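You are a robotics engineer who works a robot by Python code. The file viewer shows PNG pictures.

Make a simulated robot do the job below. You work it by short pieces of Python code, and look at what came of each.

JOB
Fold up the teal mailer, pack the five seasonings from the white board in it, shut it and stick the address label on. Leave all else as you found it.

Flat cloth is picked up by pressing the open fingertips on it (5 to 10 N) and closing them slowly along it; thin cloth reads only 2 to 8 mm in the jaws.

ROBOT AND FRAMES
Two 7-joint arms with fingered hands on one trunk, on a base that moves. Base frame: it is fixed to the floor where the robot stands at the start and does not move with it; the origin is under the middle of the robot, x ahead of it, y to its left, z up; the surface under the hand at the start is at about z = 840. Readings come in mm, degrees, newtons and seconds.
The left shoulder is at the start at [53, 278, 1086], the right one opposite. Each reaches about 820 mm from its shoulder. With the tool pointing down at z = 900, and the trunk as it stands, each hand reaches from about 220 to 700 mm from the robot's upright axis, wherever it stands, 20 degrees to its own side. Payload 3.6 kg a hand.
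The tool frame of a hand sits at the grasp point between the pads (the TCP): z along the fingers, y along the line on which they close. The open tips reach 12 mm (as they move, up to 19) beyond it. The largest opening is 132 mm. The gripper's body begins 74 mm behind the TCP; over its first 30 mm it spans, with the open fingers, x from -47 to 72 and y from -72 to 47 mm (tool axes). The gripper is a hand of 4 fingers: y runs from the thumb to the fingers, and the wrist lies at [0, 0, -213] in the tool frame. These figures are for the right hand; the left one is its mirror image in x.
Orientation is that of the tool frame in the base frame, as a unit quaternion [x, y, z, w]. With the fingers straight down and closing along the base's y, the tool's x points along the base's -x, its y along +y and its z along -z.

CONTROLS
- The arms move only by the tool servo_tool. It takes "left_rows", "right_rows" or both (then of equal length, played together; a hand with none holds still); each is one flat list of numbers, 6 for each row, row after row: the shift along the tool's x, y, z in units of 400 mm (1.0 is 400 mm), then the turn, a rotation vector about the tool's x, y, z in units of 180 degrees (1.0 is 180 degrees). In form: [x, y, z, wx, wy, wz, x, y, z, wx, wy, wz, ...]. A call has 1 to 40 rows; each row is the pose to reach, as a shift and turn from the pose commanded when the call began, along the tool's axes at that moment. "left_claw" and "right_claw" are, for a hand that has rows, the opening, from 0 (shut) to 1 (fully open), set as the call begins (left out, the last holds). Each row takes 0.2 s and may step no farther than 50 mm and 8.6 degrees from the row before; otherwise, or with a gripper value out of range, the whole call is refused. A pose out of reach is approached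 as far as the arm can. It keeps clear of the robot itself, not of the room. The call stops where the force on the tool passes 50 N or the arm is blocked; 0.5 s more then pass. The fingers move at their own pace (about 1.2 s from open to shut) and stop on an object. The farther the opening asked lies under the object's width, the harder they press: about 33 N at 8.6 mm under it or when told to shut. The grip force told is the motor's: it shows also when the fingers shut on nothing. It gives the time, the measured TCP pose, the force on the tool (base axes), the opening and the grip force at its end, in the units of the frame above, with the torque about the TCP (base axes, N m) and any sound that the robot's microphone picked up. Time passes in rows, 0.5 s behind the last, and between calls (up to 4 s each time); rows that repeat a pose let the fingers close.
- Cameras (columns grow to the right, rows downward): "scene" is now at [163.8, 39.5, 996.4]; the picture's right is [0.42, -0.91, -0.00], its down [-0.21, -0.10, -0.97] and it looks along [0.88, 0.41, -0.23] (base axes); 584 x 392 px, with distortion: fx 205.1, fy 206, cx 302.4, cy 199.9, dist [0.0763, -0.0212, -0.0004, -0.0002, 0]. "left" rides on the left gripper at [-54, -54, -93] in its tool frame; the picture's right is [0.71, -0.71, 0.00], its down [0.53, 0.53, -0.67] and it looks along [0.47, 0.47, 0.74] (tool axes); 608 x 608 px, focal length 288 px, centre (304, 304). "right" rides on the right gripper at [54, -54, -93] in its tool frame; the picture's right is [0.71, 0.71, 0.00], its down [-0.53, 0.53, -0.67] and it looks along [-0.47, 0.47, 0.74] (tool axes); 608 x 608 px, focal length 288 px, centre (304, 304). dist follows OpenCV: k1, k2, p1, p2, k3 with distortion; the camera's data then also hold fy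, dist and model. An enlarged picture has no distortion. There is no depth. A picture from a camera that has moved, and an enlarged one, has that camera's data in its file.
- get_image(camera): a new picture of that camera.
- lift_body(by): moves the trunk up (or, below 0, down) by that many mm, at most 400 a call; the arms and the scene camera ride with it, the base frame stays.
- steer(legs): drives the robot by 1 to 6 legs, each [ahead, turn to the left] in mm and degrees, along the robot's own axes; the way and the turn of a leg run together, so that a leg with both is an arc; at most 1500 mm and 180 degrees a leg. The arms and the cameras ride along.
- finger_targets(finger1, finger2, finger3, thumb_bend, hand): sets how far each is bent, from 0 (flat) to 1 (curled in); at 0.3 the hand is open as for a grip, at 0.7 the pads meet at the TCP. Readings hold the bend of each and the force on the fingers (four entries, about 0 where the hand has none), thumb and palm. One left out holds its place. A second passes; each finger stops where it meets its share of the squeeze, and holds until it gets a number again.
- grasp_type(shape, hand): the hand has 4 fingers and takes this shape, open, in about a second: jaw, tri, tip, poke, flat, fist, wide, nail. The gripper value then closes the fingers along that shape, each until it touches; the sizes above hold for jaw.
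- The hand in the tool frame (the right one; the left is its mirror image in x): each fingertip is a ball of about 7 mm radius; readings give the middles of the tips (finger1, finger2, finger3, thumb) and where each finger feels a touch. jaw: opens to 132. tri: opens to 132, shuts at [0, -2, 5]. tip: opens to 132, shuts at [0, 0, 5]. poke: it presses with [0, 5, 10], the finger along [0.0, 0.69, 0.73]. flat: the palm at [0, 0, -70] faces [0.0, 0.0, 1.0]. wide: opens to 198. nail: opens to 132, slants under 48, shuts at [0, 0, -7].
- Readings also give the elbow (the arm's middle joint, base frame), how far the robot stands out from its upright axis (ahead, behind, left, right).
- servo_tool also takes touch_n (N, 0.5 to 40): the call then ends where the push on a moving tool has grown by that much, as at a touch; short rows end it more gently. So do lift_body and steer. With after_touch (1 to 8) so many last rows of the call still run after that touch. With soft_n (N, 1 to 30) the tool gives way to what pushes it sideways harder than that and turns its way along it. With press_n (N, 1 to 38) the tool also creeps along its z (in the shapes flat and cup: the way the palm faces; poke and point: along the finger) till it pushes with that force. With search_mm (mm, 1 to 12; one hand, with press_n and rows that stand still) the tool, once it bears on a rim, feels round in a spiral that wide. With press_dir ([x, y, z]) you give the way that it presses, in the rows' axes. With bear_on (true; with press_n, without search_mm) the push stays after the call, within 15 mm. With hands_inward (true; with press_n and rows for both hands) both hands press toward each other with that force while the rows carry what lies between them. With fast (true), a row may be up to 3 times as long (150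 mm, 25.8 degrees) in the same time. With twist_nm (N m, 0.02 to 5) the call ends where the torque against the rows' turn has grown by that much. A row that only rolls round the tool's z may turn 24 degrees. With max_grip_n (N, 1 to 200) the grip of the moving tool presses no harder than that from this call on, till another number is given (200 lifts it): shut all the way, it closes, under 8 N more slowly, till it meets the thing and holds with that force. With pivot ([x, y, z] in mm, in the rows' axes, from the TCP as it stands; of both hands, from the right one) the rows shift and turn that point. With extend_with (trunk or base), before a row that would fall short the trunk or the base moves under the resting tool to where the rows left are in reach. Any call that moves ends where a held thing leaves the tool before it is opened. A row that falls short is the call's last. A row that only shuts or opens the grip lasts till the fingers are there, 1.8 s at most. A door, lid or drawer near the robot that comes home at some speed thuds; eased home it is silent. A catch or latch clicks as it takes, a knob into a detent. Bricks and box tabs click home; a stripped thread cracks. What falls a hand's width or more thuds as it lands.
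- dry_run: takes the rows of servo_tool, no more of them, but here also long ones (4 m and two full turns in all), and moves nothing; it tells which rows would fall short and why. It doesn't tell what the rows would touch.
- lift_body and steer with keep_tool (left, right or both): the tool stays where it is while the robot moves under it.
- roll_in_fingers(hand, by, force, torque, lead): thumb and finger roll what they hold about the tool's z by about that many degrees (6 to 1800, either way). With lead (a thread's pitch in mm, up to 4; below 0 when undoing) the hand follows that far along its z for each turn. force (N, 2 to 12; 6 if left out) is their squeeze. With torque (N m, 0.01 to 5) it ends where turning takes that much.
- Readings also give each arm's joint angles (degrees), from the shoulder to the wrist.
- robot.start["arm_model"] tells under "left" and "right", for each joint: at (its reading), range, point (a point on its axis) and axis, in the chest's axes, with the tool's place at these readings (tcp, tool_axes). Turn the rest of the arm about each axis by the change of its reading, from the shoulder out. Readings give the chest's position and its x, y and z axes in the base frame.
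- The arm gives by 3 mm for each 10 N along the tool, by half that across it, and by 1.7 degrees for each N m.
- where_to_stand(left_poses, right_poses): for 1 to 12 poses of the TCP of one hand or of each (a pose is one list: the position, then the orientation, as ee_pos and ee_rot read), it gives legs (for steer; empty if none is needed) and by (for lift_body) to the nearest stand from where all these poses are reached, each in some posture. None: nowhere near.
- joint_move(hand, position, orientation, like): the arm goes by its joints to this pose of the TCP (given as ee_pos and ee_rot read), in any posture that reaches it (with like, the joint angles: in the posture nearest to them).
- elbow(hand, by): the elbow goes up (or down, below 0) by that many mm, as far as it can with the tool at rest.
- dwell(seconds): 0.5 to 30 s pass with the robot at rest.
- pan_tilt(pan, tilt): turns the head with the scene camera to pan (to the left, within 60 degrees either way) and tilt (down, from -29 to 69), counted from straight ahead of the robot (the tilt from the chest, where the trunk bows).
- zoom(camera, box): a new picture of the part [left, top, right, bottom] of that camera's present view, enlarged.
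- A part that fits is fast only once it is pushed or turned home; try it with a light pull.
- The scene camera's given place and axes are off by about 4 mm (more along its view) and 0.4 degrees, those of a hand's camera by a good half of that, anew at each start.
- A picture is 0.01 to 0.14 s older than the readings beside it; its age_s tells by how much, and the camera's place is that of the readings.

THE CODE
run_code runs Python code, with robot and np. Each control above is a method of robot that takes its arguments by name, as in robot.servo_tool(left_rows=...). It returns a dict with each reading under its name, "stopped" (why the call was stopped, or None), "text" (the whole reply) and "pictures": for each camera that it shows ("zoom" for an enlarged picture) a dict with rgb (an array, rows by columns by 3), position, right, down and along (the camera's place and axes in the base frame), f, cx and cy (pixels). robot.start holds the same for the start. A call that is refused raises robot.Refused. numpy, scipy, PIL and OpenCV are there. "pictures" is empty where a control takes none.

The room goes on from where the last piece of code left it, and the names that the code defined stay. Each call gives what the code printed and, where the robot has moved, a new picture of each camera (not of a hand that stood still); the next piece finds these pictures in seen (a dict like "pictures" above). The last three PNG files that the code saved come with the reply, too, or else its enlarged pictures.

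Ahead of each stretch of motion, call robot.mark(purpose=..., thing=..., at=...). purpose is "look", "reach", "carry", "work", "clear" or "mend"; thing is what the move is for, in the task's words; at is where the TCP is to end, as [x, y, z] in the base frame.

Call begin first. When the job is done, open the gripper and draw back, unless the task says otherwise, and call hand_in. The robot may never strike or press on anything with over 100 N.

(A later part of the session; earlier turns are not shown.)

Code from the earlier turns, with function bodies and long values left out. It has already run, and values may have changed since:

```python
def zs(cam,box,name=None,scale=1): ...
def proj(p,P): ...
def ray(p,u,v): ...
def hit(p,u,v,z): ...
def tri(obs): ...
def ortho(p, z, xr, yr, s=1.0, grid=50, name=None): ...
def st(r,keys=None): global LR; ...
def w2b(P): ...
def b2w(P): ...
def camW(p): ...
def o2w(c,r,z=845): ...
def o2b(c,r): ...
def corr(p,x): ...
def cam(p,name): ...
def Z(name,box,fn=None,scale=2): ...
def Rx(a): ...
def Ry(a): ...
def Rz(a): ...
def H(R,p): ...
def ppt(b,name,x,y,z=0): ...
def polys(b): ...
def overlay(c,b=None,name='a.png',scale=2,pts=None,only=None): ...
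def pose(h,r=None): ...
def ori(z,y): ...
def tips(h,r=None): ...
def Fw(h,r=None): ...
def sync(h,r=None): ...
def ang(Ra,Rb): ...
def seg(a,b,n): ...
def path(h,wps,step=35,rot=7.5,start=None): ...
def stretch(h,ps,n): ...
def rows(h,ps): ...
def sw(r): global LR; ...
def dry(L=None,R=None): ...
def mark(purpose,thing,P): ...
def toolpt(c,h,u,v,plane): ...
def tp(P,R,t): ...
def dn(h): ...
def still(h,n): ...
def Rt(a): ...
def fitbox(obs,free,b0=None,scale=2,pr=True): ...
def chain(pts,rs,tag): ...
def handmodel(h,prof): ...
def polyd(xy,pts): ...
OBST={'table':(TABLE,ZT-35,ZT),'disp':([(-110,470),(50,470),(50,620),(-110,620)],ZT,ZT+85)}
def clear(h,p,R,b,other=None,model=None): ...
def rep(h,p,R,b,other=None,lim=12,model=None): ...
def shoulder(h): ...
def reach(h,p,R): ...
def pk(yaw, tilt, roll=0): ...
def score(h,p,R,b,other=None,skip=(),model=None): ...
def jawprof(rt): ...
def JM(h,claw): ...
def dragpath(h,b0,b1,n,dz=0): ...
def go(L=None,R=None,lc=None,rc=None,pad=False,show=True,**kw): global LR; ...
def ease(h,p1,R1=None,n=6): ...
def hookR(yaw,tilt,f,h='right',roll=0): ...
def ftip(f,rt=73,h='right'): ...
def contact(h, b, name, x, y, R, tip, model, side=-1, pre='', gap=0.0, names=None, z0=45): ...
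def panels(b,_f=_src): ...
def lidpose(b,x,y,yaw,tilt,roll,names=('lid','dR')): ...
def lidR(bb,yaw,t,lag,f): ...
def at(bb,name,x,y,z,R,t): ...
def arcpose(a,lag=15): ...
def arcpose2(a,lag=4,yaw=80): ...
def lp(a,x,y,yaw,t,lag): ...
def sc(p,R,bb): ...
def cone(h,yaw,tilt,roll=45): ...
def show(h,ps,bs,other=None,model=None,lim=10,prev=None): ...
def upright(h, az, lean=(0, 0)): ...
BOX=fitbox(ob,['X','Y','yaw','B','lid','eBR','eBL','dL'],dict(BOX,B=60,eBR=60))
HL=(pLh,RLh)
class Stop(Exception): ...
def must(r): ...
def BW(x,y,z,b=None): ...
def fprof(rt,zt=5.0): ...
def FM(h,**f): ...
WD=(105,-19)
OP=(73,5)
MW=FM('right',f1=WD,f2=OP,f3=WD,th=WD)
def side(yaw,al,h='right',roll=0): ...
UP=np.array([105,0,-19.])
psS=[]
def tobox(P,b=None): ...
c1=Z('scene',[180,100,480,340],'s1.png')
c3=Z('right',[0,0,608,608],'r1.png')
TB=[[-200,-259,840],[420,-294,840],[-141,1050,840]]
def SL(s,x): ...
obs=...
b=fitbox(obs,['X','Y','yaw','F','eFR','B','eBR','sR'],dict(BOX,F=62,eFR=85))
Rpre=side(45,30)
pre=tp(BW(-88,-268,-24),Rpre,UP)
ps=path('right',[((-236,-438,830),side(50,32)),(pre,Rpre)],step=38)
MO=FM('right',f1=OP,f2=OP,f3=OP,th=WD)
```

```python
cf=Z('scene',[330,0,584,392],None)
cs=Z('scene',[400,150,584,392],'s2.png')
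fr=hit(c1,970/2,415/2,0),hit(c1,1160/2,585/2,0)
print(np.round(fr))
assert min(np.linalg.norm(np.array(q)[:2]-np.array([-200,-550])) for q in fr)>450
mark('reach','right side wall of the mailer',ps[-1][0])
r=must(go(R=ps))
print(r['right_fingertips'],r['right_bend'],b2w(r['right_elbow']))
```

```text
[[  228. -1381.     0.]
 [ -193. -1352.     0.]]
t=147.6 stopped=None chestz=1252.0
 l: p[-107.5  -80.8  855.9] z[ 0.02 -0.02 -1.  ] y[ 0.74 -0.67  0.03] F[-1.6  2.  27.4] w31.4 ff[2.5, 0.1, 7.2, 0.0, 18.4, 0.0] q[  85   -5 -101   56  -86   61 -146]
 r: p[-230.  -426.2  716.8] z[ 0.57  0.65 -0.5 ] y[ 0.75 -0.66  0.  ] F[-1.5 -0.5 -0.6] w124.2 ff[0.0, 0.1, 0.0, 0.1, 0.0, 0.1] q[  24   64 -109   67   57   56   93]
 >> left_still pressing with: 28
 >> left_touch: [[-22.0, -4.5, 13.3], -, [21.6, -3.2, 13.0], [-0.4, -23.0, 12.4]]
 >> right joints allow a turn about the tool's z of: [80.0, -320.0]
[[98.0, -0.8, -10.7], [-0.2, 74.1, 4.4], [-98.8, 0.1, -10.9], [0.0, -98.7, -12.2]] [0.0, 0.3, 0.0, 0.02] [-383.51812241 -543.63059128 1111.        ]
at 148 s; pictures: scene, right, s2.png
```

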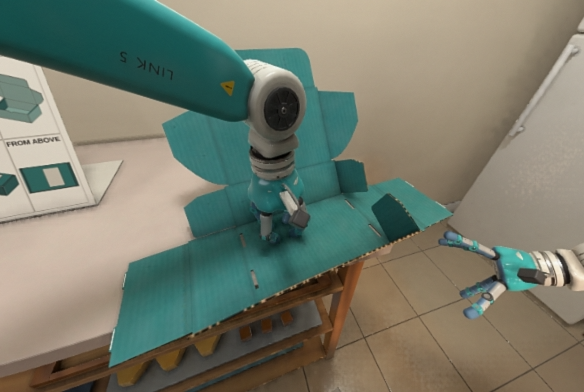

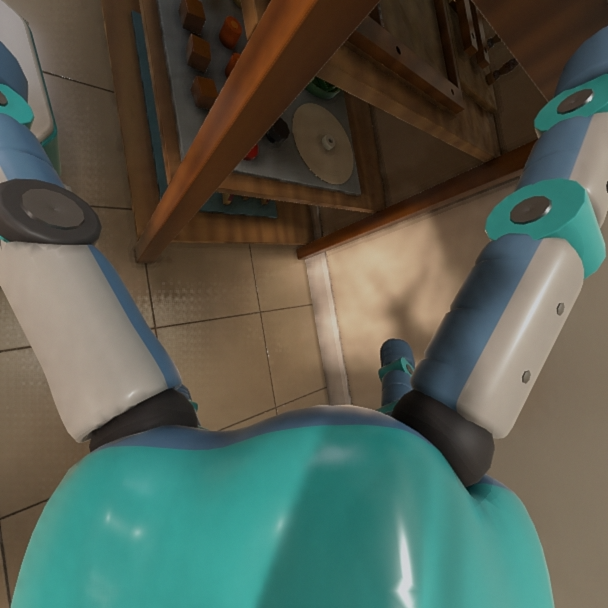

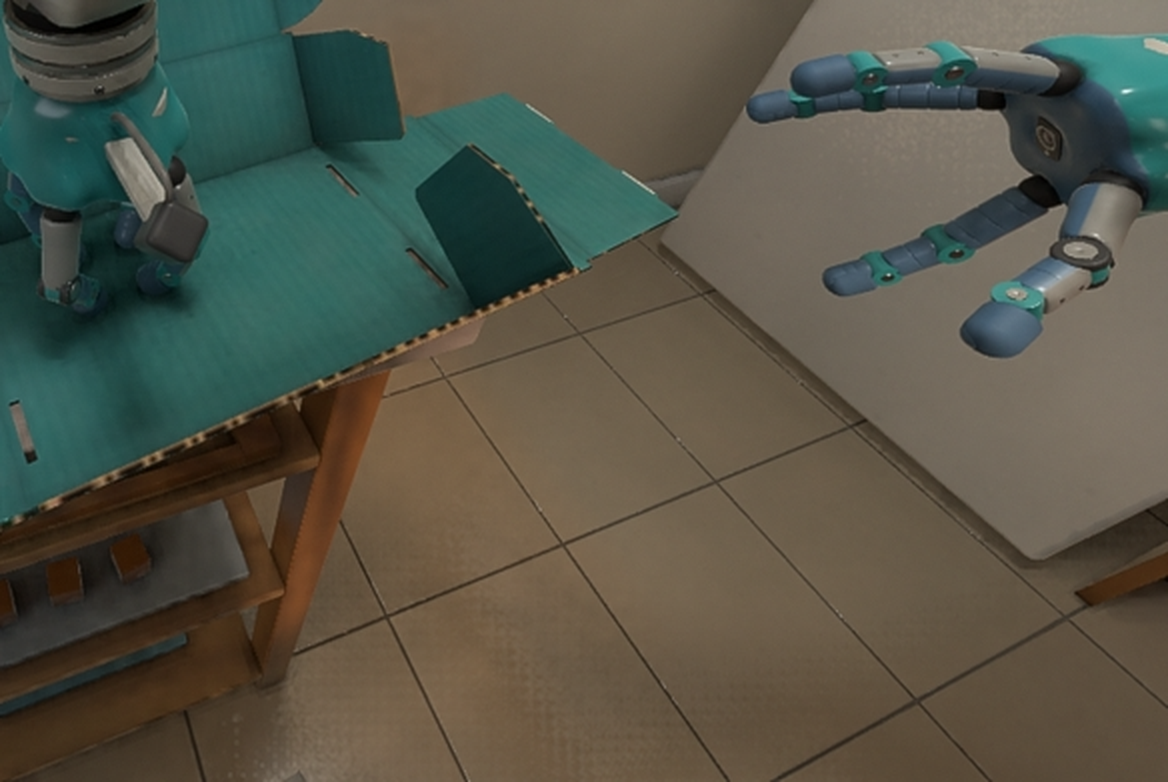

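```python
for c,uv in((c3,(318,541)),(c3,(303,530)),(c3,(330,530)),(cs,(288,680)),(cs,(262,688))): P=hit(c,uv[0]/2,uv[1]/2,0);print(P.round(0),tobox(P).round(0))
print('leg top',[tri([(c3,(318/2,541/2)),(cs,(288/2,680/2))])] if 0 else '')
def bprof(bend):
    if bend>=0.3: return jawprof(73-(bend-0.3)/0.4*66)
    s=np.array([(36,-82),(36+62.5*0.525,-82+71*0.525),(36+62.5*0.815,-82+71*0.815),(98.5,-11)]);o=np.array(jawprof(73));t=bend/0.3
    m=s*(1-t)+o*t;m[1:,1]+=4*t*(1-t)*np.array([0.3,1,2]);return [tuple(x) for x in m]
def BM(h,f1=0,f2=0,f3=0,th=0): return handmodel(h,dict(f1=bprof(f1),f2=bprof(f2),f3=bprof(f3),th=bprof(th)))
M0=BM('right');UP=np.array([98.5,0,-11.]);BK=np.array([0,98.5,-11.]);FR=np.array([0,-98.5,-11.]);LO=np.array([-98.5,0,-11.]);MID=np.array([0,0,-11.])
cn=Z('right',[0,0,608,608],None)
ln=[[x,y,z] for x,y in[(-150,-215)] for z in (800,700,500,300,0)]
overlay(cn,None,'a.png',pts=ln+TB);overlay(cs,None,'b.png',pts=ln+TB)
```

```text
[-135. -252.    0.] [  -9. -122. -841.]
[-156. -236.    0.] [ -29. -105. -841.]
[-117. -233.    0.] [  10. -104. -841.]
[-162. -259.    0.] [ -36. -126. -841.]
[-157. -222.    0.] [ -29.  -90. -841.]
leg top
at 148 s; pictures: a.png, b.png
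```

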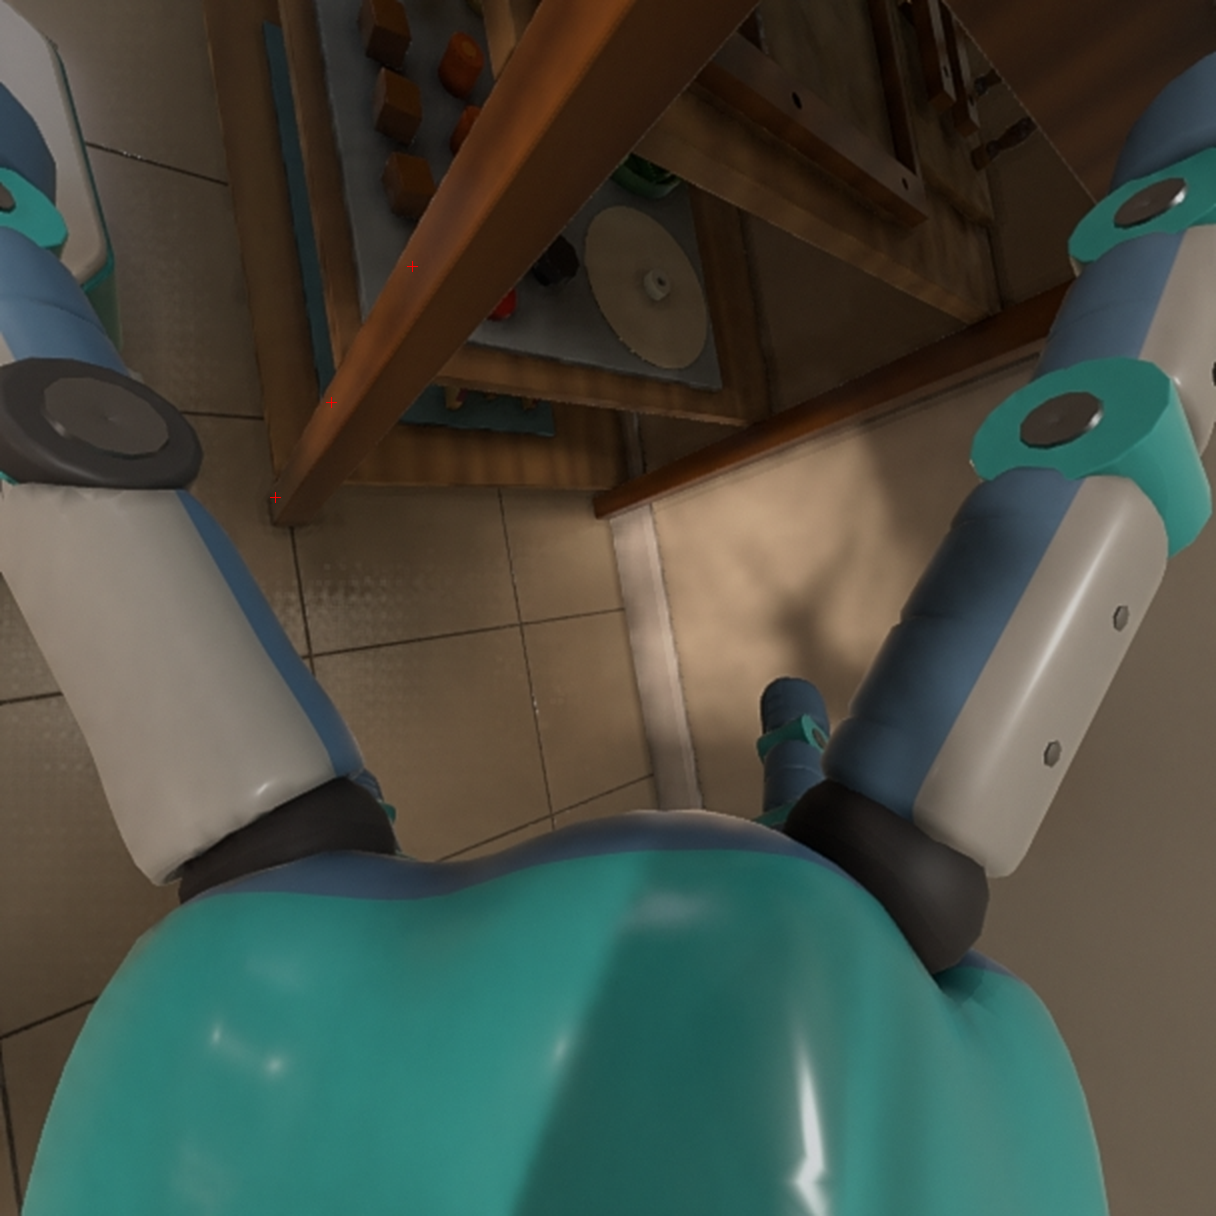

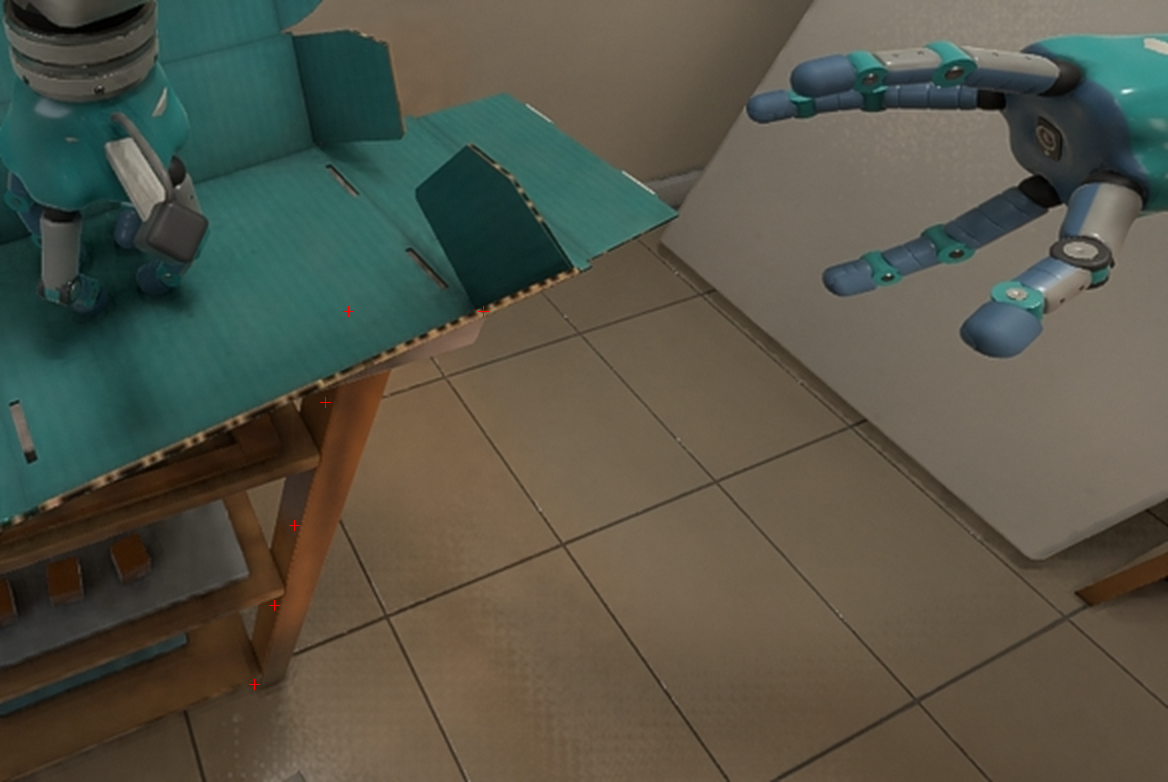

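```python
def vplane(c,uvs):
    d=[ray(c,u/2,v/2) for u,v in uvs];return d
def az(c,u,v):
    P=hit(c,u/2,v/2,-500.0);d=P-c['position'];return np.array(c['position'][:2]),d[:2]/np.linalg.norm(d[:2])
L=[az(cs,388,372),az(cs,340,520),az(cn,640,0),az(cn,470,235),az(c3,318,541),az(c3,560,225)]
A=np.array([[-d[1],d[0]] for p,d in L]);y=np.array([a@p for a,(p,d) in zip(A,L)])
q=np.linalg.lstsq(A,y,rcond=None)[0];print(q,A@q-y,tobox([*q,800]))
ln=[[*q,z] for z in (800,750,700,600,500,300,0)]
overlay(cn,None,'a.png',pts=ln);overlay(c3,None,'b.png',pts=ln)
```

```text
[-159.39291285 -255.40750731] [ -1.80778533   0.11088755  -0.84074523  -3.13170698  15.85051017 -12.15774904] [ -33.08299403 -123.31785149  -41.5       ]
at 148 s; pictures: a.png, b.png
```

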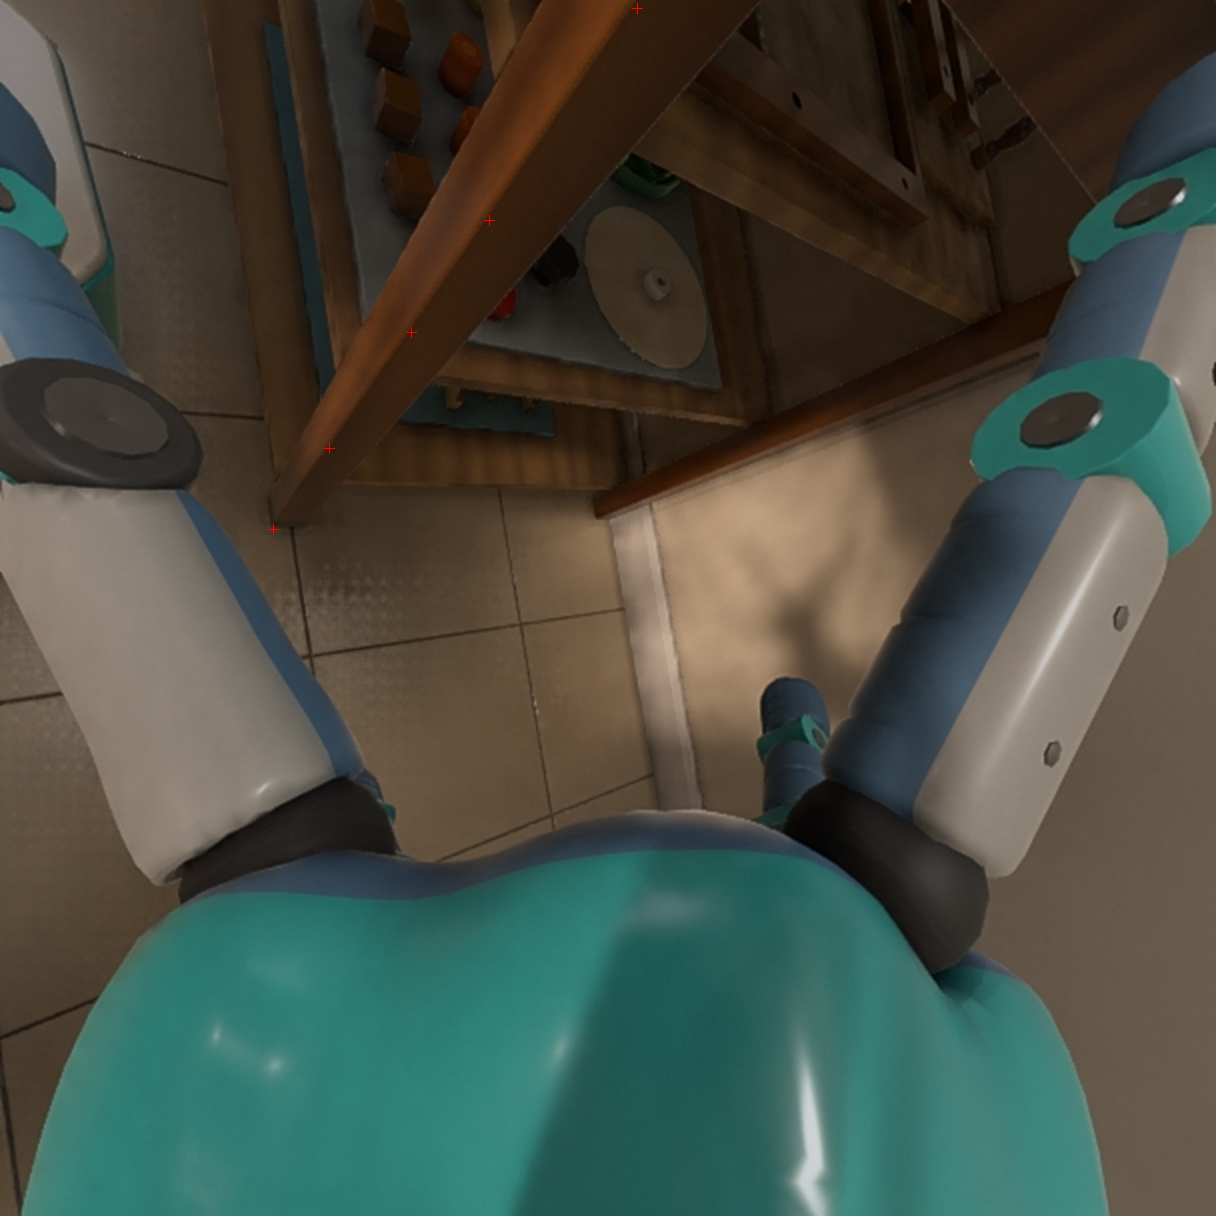

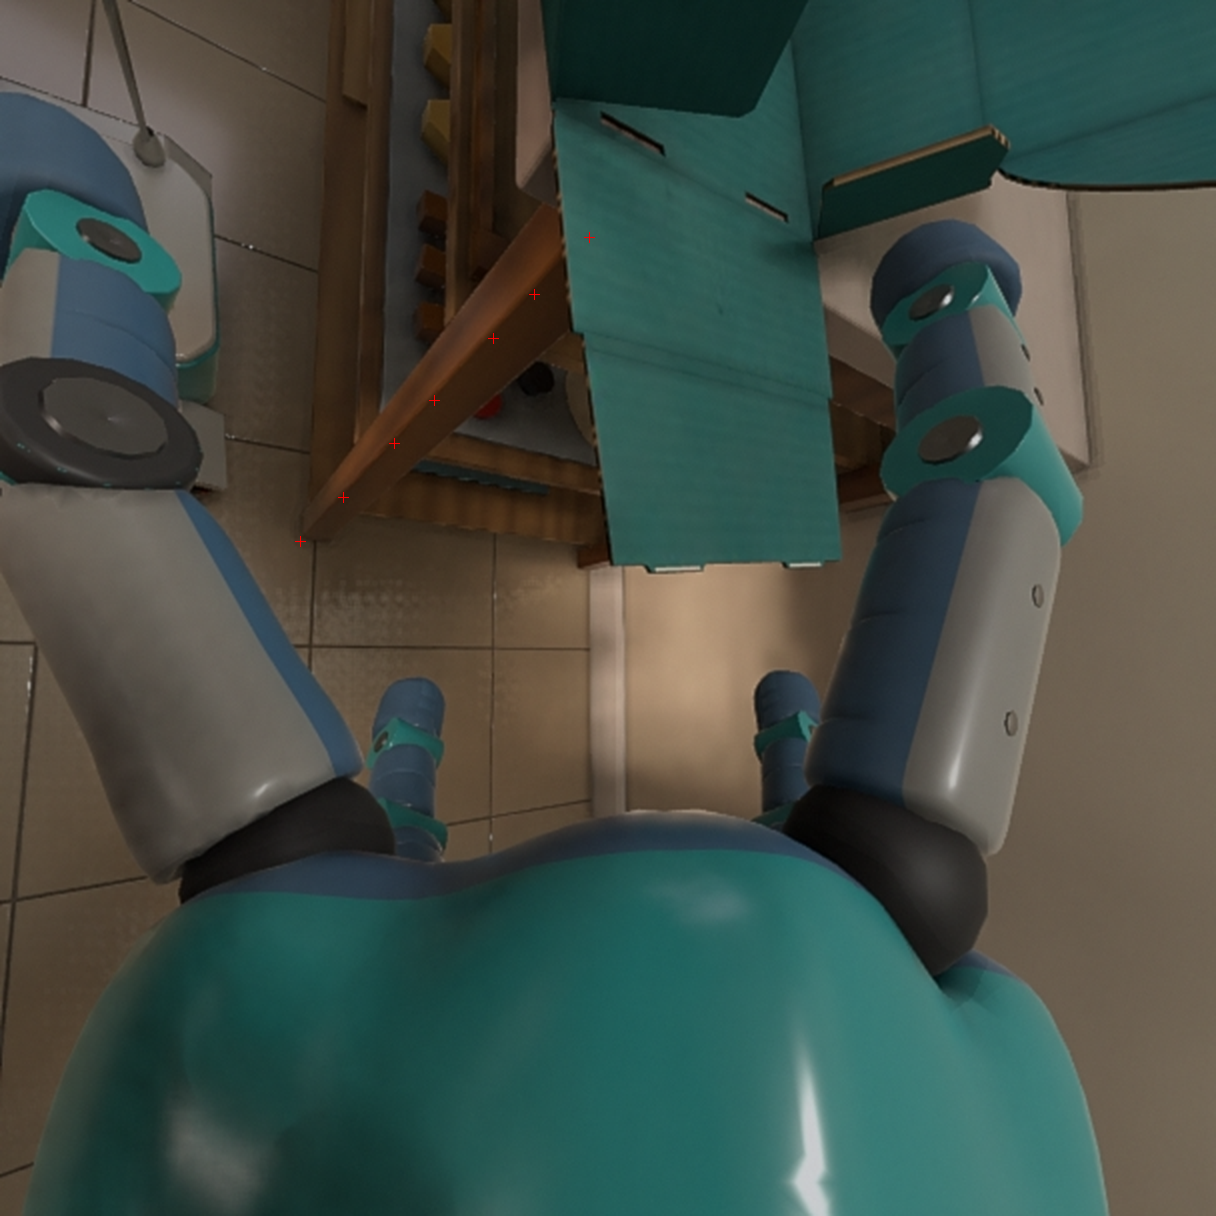

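```python
OBST['table']=([(-201,-265),(420,-303),(470,1050),(-141,1050)],805.0,840.0)
OBST['leg']=([(-162,-255),(-112,-258),(-110,-205),(-160,-203)],0,805.0)
def dpan(h,p,R,b,k,model,pre=None):
    C,r_,tag=model;Cw=p+C@R.T;T,pts=panels(b)[k];l=(Cw-T[:3,3])@T[:3,:3]
    d=np.hypot(polyd(l[:,:2],pts),np.maximum(np.abs(l[:,2])-1.5,0))-r_
    if pre: d=d[np.array([t.startswith(pre) for t in tag])]
    return d.min()
def settle(h,p,R,model,b0,s='R',up='f1',prev=None):
    b=dict(b0)
    for k in 'FB':
        a=93
        while a>b0[k]:
            if dpan(h,p,R,dict(b,**{k:a-0.5}),k,model)<0: break
            a-=0.5
        b[k]=a
    # side: total roll
    def st_(x): return {'s'+s:min(x,90),'t'+s:max(x-90,0)/2,'i'+s:max(x-90,0)/2}
    x=prev if prev is not None else 260
    while x>0 and dpan(h,p,R,dict(b,**st_(x-1)),'i'+s,model,up)>=0: x-=1
    b.update(st_(x));b['eF'+s]=90;b['eB'+s]=90 if x>60 else b0['eB'+s]
    return b,x
def fun(back,yaw,al,roll,h='right'):
    R=pk(yaw+BOX['yaw'],90-al)@Rz(90+roll);return tp(BW(*back),R,BK),R
def report(ps,model=None,h='right',s='R',other=None,x0=200):
    prev=ps[0]
    for p,R in ps:
        b,x=settle(h,p,R,model or M0,BOX,s,prev=x0)
        print(tobox(p+R@BK).round(0),tobox(p+R@FR).round(0),tobox(p+R@UP).round(0),'rch',round(reach(h,p,R)),'d',round(np.linalg.norm(p-prev[0])),round(ang(R,prev[1])),'F',b['F'],'B',b['B'],'x',x,'|',rep(h,p,R,b,other or HL,lim=9,model=model or M0));prev=(p,R)
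S=[((104,-170,18),90,10,0),((108,-140,20),96,7,0),((107,-115,21),100,6,0),((100,-108,31),101,6,3),((92,-107,42),101,6,7),((94,-107,44),96,10,7),((97,-107,45),91,15,7),((98,-106,48),90,19,3),((98.5,-105,50),90,22,0)]
report([fun(*a) for a in S])
```

```text
[ 104. -170.   18.] [ -93. -170.   18.] [   5. -153.  115.] rch 568 d 0 0 F 64.0 B 54.5 x 78 | iR/f1d:0.2
[ 108. -140.   20.] [ -88. -161.   20.] [   9. -138.  118.] rch 581 d 20 7 F 64.0 B 54.5 x 86 | iR/f1d:2.0
[ 107. -115.   21.] [ -87. -149.   21.] [   8. -122.  119.] rch 585 d 18 4 F 64.0 B 54.5 x 100 | iR/f1d:0.4 B/f2d:2.2 eBR/f2d:2.9 eBR/f2m:4.5 B/f2m:5.5 leg/f3d:6.3
[ 100. -108.   31.] [ -93. -144.   41.] [   6. -115.  134.] rch 570 d 18 3 F 64.0 B 76.0 x 104 | B/f2m:0.0 iR/f1d:0.0 eBR/f2m:0.1 B/f2d:1.0 eBR/f2d:1.1 leg/f3d:2.8 sR/f2m:5.4
[  92. -107.   42.] [-100. -142.   66.] [   6. -112.  151.] rch 553 d 19 4 F 64.0 B 91.0 x 104 | table/f3d:-3.7 sR/f2m:-1.5 sR/f2d:-0.5 B/f2m:0.1 eBR/f2m:0.6 B/f2d:1.1 iR/f1d:1.2
[  94. -107.   44.] [-101. -123.   68.] [  7. -97. 152.] rch 528 d 10 6 F 73.5 B 91.0 x 115 | table/f3d:-7.3 table/f3m:-2.6 sR/f2m:-2.2 eFR/thd:-0.2 B/f2m:0.1 sR/f2d:0.1 F/thd:0.2
[  97. -107.   45.] [ -99. -104.   68.] [ 11. -80. 151.] rch 502 d 10 7 F 91.0 B 90.0 x 126 | table/f3d:-7.3 table/f3m:-5.8 sR/thm:-3.0 sR/f2m:-2.0 leg/f3d:-1.8 F/thm:0.0 eBR/f2m:-0.0
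[  98. -106.   48.] [ -99. -103.   58.] [  5. -72. 146.] rch 492 d 5 6 F 92.5 B 91.0 x 133 | table/f3d:-7.0 sR/thm:-4.1 sR/f2m:-2.5 table/f3m:-2.3 B/f2m:0.1 F/thm:0.2 eFR/thm:0.2
[  98. -105.   50.] [ -99. -105.   50.] [ -0. -68. 141.] rch 487 d 4 4 F 91.5 B 91.5 x 137 | sR/f2m:-3.2 sR/thm:-3.2 table/f3d:-2.4 B/f2m:0.3 F/thm:0.3 eBR/f2m:0.3 eFR/thm:0.3
at 148 s; pictures: none, as the robot has not moved
```

```python
S=[((104,-170,16),90,11,0),((108,-140,19),96,8,0),((106,-115,21),100,7,0),((100,-111,24),101,8,-1),((93,-110,27),101,9,-2),((94,-110,28),97,13,-2),((96,-110,28),93,17,-2),((97.5,-110,30),90,21,-2),((98.5,-110,38),90,24,0),((98.5,-110,45),90,27,0)]
report([fun(*a) for a in S])
```

```text
[ 104. -170.   16.] [ -93. -170.   16.] [   5. -151.  113.] rch 566 d 0 0 F 64.0 B 54.5 x 79 | iR/f1d:1.0
[ 108. -140.   19.] [ -88. -161.   19.] [   9. -137.  117.] rch 579 d 20 7 F 64.0 B 54.5 x 86 | iR/f1d:0.4
[ 106. -115.   21.] [ -88. -149.   21.] [   7. -120.  119.] rch 581 d 18 4 F 64.0 B 54.5 x 102 | iR/f1d:0.0 B/f2d:1.4 eBR/f2d:2.3 eBR/f2m:4.2 B/f2m:5.3 leg/f3d:8.1
[ 100. -111.   24.] [ -93. -149.   21.] [  -1. -117.  120.] rch 576 d 6 2 F 64.0 B 68.0 x 107 | B/f2d:0.1 iR/f1d:0.3 eBR/f2d:0.7 eBR/f2m:0.8 B/f2m:1.6 sR/f2m:7.2 leg/f3d:7.7
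[  93. -110.   27.] [-100. -149.   20.] [ -10. -115.  121.] rch 567 d 7 1 F 64.0 B 84.0 x 110 | B/f2d:0.2 eBR/f2m:0.4 sR/f2m:0.4 iR/f1d:0.7 B/f2m:0.9 eBR/f2d:1.0 sR/f2d:1.4
[  94. -110.   28.] [-101. -136.   21.] [ -10. -101.  121.] rch 546 d 7 6 F 64.0 B 84.0 x 127 | eBR/f2m:-0.4 sR/f2m:0.0 B/f2d:0.1 B/f2m:0.1 iR/f1d:0.5 eBR/f2d:0.6 sR/f2d:1.0
[  96. -110.   28.] [-101. -122.   21.] [ -7. -88. 119.] rch 525 d 7 6 F 64.0 B 85.0 x 141 | eBR/f2m:-0.1 B/f2m:0.0 sR/f2m:0.1 iR/f1d:0.5 eBR/f2d:0.9 B/f2d:1.0 sR/f2d:1.7
[  97. -110.   30.] [ -99. -112.   24.] [ -4. -76. 119.] rch 506 d 5 5 F 74.0 B 86.0 x 149 | eFR/thm:-0.9 sR/f2m:-0.3 F/thd:0.0 F/thm:0.0 B/f2m:0.1 eFR/thd:0.1 eBR/f2m:0.4
[  98. -110.   38.] [ -99. -110.   38.] [ -0. -70. 128.] rch 491 d 11 4 F 86.0 B 86.0 x 145 | B/f2m:0.1 F/thm:0.1 sR/f2m:0.1 sR/thm:0.1 eBR/f2m:0.5 eFR/thm:0.5 B/f2d:1.1
[  98. -110.   45.] [ -99. -110.   45.] [ -0. -65. 133.] rch 479 d 6 3 F 87.0 B 87.0 x 144 | sR/f2m:-0.1 sR/thm:-0.1 B/f2m:0.2 F/thm:0.2 eBR/f2m:0.4 eFR/thm:0.4 iR/f1d:1.1
at 148 s; pictures: none, as the robot has not moved
```

```python
seq=[(0,-45,248,45,30),(10,-43,248,48,29),(21,-38,247,53,27),(33,-29,246,59,25),(45,-18,244,66,22),(57,-8,242,74,18),(68,0,240,82,14)]
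psS=[];bs=[]
for ph,x,y,yaw,al in seq:
    bb=dict(BOX,sR=ph,eBR=min(90,75+max(0,ph-50)*0.45));R=side(yaw,al)
    p=contact('right',bb,'iR',x,-y,R,UP,M0,pre='f1');psS.append((p,R));bs.append(bb)
first=(psS[0][0]+[-14,-6,-6],psS[0][1])
ps=[first]+psS+[fun(*S[0]),fun(*S[1])]
show('right',ps,[BOX]+bs+[dict(BOX,sR=79,eBR=88),dict(BOX,sR=86,eBR=90)],other=HL,model=M0,lim=12)
ps=path('right',ps,step=32,rot=7.8);print(len(ps))
d=dry(R=ps)
```

```text
[-204. -416.  736.] 34 0 531 iR/f1d:5.7 iR/f1m:8.2
[-190. -410.  742.] 16 0 527 iR/f1d:-0.3 iR/f1m:2.1 iR/f1p:8.0
[-185. -410.  764.] 22 3 520 iR/f1d:-0.3 iR/f1m:4.6
[-176. -403.  787.] 25 5 517 iR/f1d:-0.3 iR/f1m:7.6
[-163. -390.  809.] 29 6 516 iR/f1d:-0.3 iR/f1m:10.7
[-148. -369.  828.] 32 8 522 iR/f1d:-0.3
[-134. -343.  843.] 33 9 535 iR/f1d:-0.3
[-124. -315.  852.] 31 9 550 iR/f1d:-0.3
[-119. -289.  855.] 27 9 566 iR/f1d:1.0
[-117. -269.  859.] 20 7 579 iR/f1d:0.4
14
every row is in reach
right fingertips at the last pose, as now bent (base frame): [[553.0, -331.0, 958.0], [615.0, -292.0, 859.0], [567.0, -354.0, 764.0], [475.0, -394.0, 861.0]]
at 148 s; pictures: scene
```

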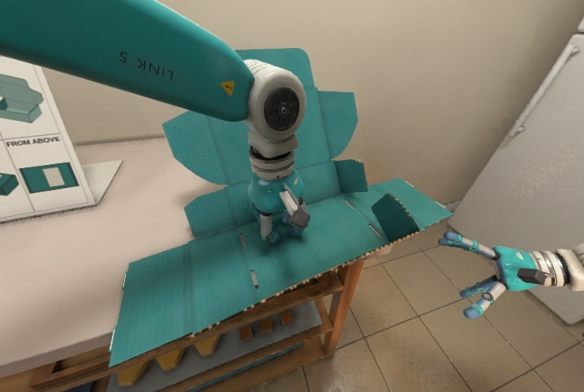

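```python
mark('work','right side wall of the mailer',ps[-1][0])
r=robot.finger_targets(finger2=0.0,hand='right')
r=go(R=ps)
print(r['right_fingertips'],r['right_bend'])
c1=Z('scene',[250,110,470,290],'s1.png')
c3=Z('right',[0,0,608,608],'r1.png')
```

```text
t=151.9 stopped=None chestz=1252.4
 l: p[-107.4  -80.9  855.9] z[ 0.02 -0.02 -1.  ] y[ 0.74 -0.67  0.03] F[-0.8  2.7 28.5] w31.5 ff[2.7, 0.0, 7.0, 0.0, 18.0, 0.0] q[  85   -5 -101   56  -86   61 -146]
 r: p[-117.4 -269.3  860.6] z[-0.17  0.98 -0.14] y[0.99 0.17 0.  ] F[ 0.1 -0.8 -0.4] w124.9 ff[0.7, 0.0, 0.0, 0.0, 0.0, 0.0] q[  53   48 -118   48   23   88  120]
 >> left_still pressing with: 28
 >> left_touch: [[-21.7, -3.7, 13.2], -, [21.4, -3.9, 12.8], [-0.4, -22.4, 12.0]]
 >> right_touch: [[100.0, 1.4, -6.6], -, -, -]
 >> right joints allow a turn about the tool's z of: [60.0, -320.0]
[[98.8, -0.2, -12.7], [-0.5, 98.8, -12.0], [-98.8, 0.1, -10.9], [0.0, -98.7, -12.2]] [0.0, 0.0, 0.0, 0.02]
at 152 s; pictures: scene, right, s1.png, r1.png
```

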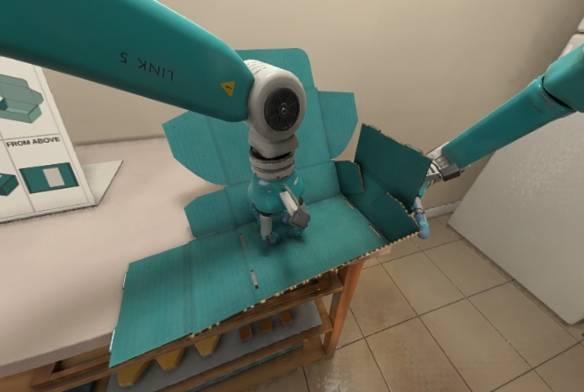

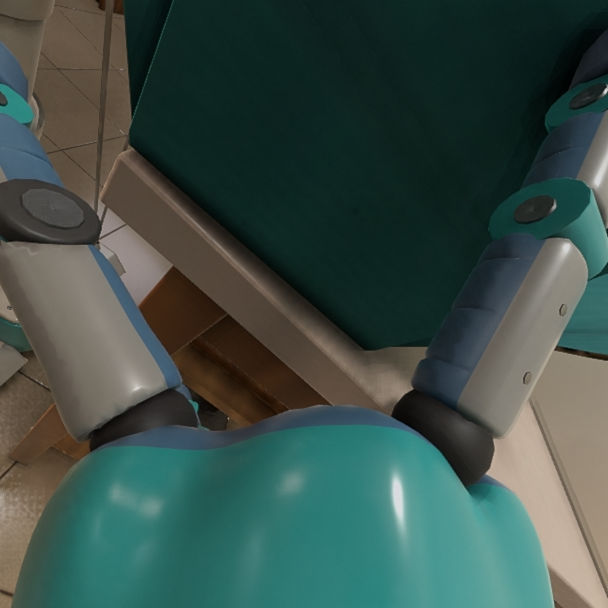

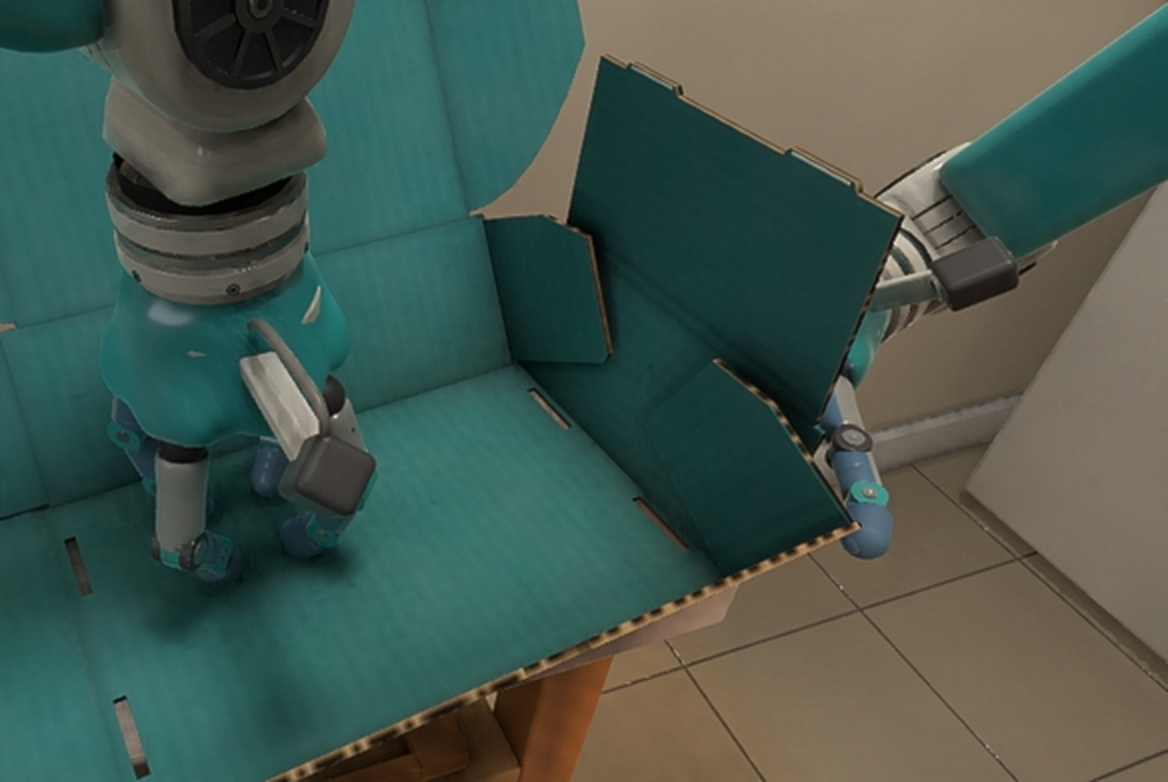

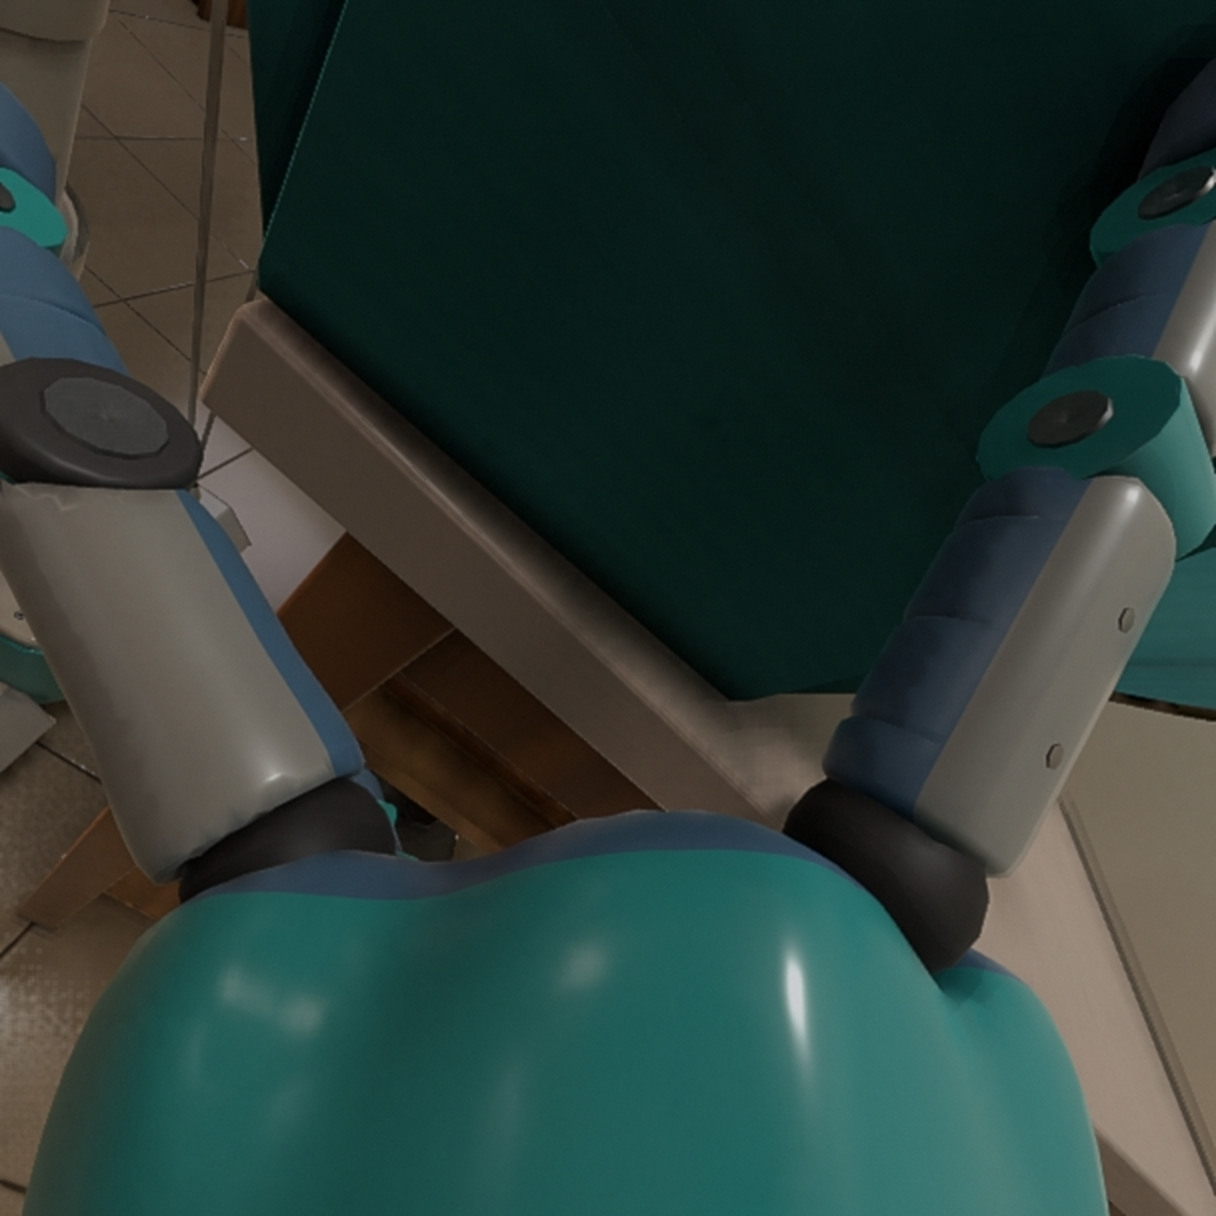

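```python
print([j['range'] for j in robot.start['arm_model']['right']['joints']] if 'joints' in robot.start['arm_model']['right'] else robot.start['arm_model']['right'])
obs=[(c1,(604,55),('iR',70,-278.3,0)),(c1,(903,215),('iR',-70,-278.3,0)),(c1,(820,420),('iR',-72.5,-203.4,0)),(c1,(857,526),('F',-153,-116.5,0)),(c1,(717,360),('eFR',-134,-188,0)),(c1,(591,234),('eBR',134,-188,0)),(c1,(610,358),('eBR',80,-187,0)),(c1,(483,215),('B',153.5,-116.5,1.5)),
(c1,(533,390),SL(-1,55.5)),(c1,(570,428),SL(-1,24.5)),(c1,(638,498),SL(-1,-24.5)),(c1,(70,538),SL(1,55.5)),(c1,(86,595),SL(1,24.5)),(c1,(121,698),SL(1,-24.5)),(c1,(143,775),SL(1,-55.5)),(c3,(260,288),('sR',-76.5,-119.3,-1.5)),(c3,(733,700),('sR',76.5,-119.3,-1.5))]
b=fitbox(obs,['X','Y','yaw','F','eFR','B','eBR','sR','tR'],dict(BOX,sR=80,eBR=85))
overlay(c1,b,'a.png');overlay(c3,b,'b.png')
```

```text
{'at': [105.15, 23.66, -50.08, 79.67, 99.34, -115.2, -7.36], 'range': [[-66.0, 170.0], [-23.0, 147.0], [-147.0, 147.0], [2.0, 144.0], [-164.0, 164.0], [-115.0, 115.0], [-172.0, 172.0]], 'point': [[18.9, -214.6, 1.4], [38.3, -275.2, 25.7], [128.1, -278.1, 52.1], [335.0, -258.1, 125.0], [371.1, -181.1, 171.0], [388.5, -5.3, 255.6], [392.0, -5.3, 200.7]], 'axis': [[-0.0003, -0.9554, 0.2955], [0.2621, -0.2852, -0.9219], [0.9589, -0.031, 0.2822], [-0.271, -0.396, 0.8774], [0.0887, 0.8973, 0.4323], [0.9898, -0.1281, 0.0629], [0.0634, 0.0, -0.998]], 'slides': [False, False, False, False, False, False, False], 'tcp': [402.0, -5.3, 43.2], 'tool_axes': [[-0.998, 0.0, -0.0634], [0.0, 1.0, 0.0], [0.0634, 0.0, -0.998]]}
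{'X': -133.9, 'Y': -131.0, 'yaw': 3.5, 'F': 65.6, 'eFR': 86.2, 'B': 55.2, 'eBR': 82.5, 'sR': 81.3, 'tR': 7.5} res [ 2.  2. -0.  4. -2. -5. -1. -0.  1.  3. -2.  2.  2. -1. -1.  2. -2.  0. -2.  1. -2.  2. -1.  1.  0.  0. -3.  1. -1.  2. -4.  1.  1.  8.]
at 152 s; pictures: a.png, b.png
```

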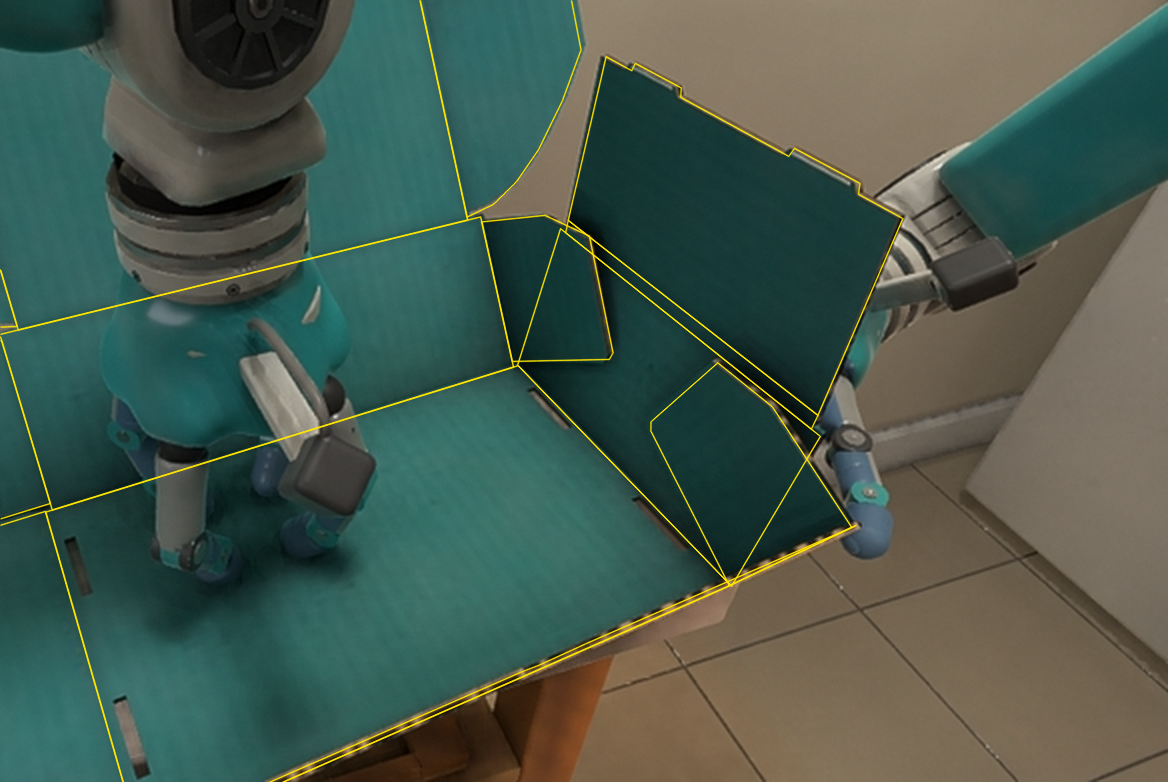

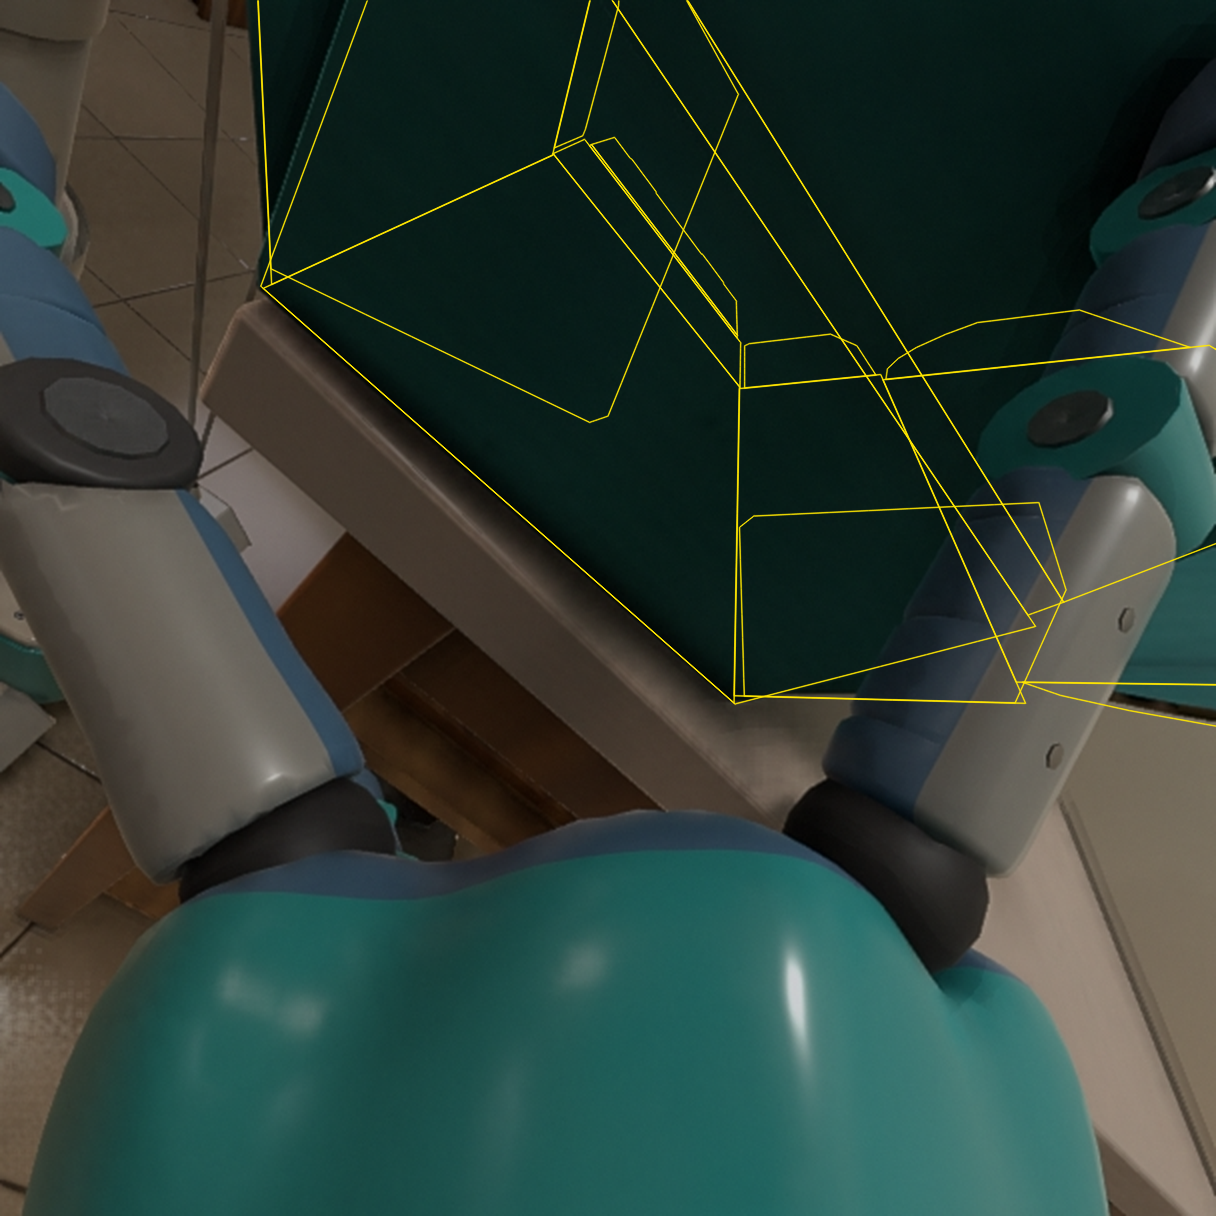

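```python
BOX.update(X=-133.7,Y=-130.6,yaw=3.5,F=65,B=55,eFR=88,eBR=85)
S2=[((108,-127,20),98,7,0),((107,-114,21),100,7,0),((100,-110,24),101,8,-1),((92,-109,27),101,9,-2)]
ps=path('right',[fun(*a) for a in S2],step=7)
mark('work','back wall of the mailer',ps[-1][0])
r=go(R=ps)
print(r['right_fingertips'],tobox(tips('right')).round(0))
c1=Z('scene',[250,110,470,290],'s1.png')
c3=Z('right',[0,0,608,608],'r1.png')
```

```text
t=154.1 stopped=None chestz=1253.6
 l: p[-107.5  -81.8  855. ] z[ 0.02 -0.02 -1.  ] y[ 0.74 -0.67  0.03] F[-2.   2.  26.9] w34.2 ff[2.6, 1.8, 5.6, 0.0, 17.6, 0.1] q[  85   -5 -102   56  -86   61 -146]
 r: p[-131.3 -251.3  863.3] z[-0.24  0.96 -0.15] y[0.97 0.25 0.04] F[ 2.3 -2.1 -1.4] w124.8 ff[0.9, 2.3, 0.0, 0.0, 0.1, 0.0] q[  56   48 -119   54   20   85  118]
 >> left_still pressing with: 28
 >> left_touch: [[-22.5, -4.1, 11.9], [0.1, 21.8, 13.5], [22.0, -4.0, 12.1], [-0.2, -23.4, 12.1]]
 >> right_touch: [[99.0, 1.5, -7.7], [2.0, 93.7, -12.1], -, -]
 >> right joints allow a turn about the tool's z of: [60.0, -320.0]
[[98.8, -0.2, -12.7], [-0.1, 100.4, -14.3], [-98.8, 0.1, -10.9], [0.0, -98.7, -12.2]] [[  -9. -119.  121.]
 [  96. -116.   27.]
 [   3. -145.  -74.]
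 [-100. -151.   20.]]
at 154 s; pictures: scene, right, s1.png, r1.png
```

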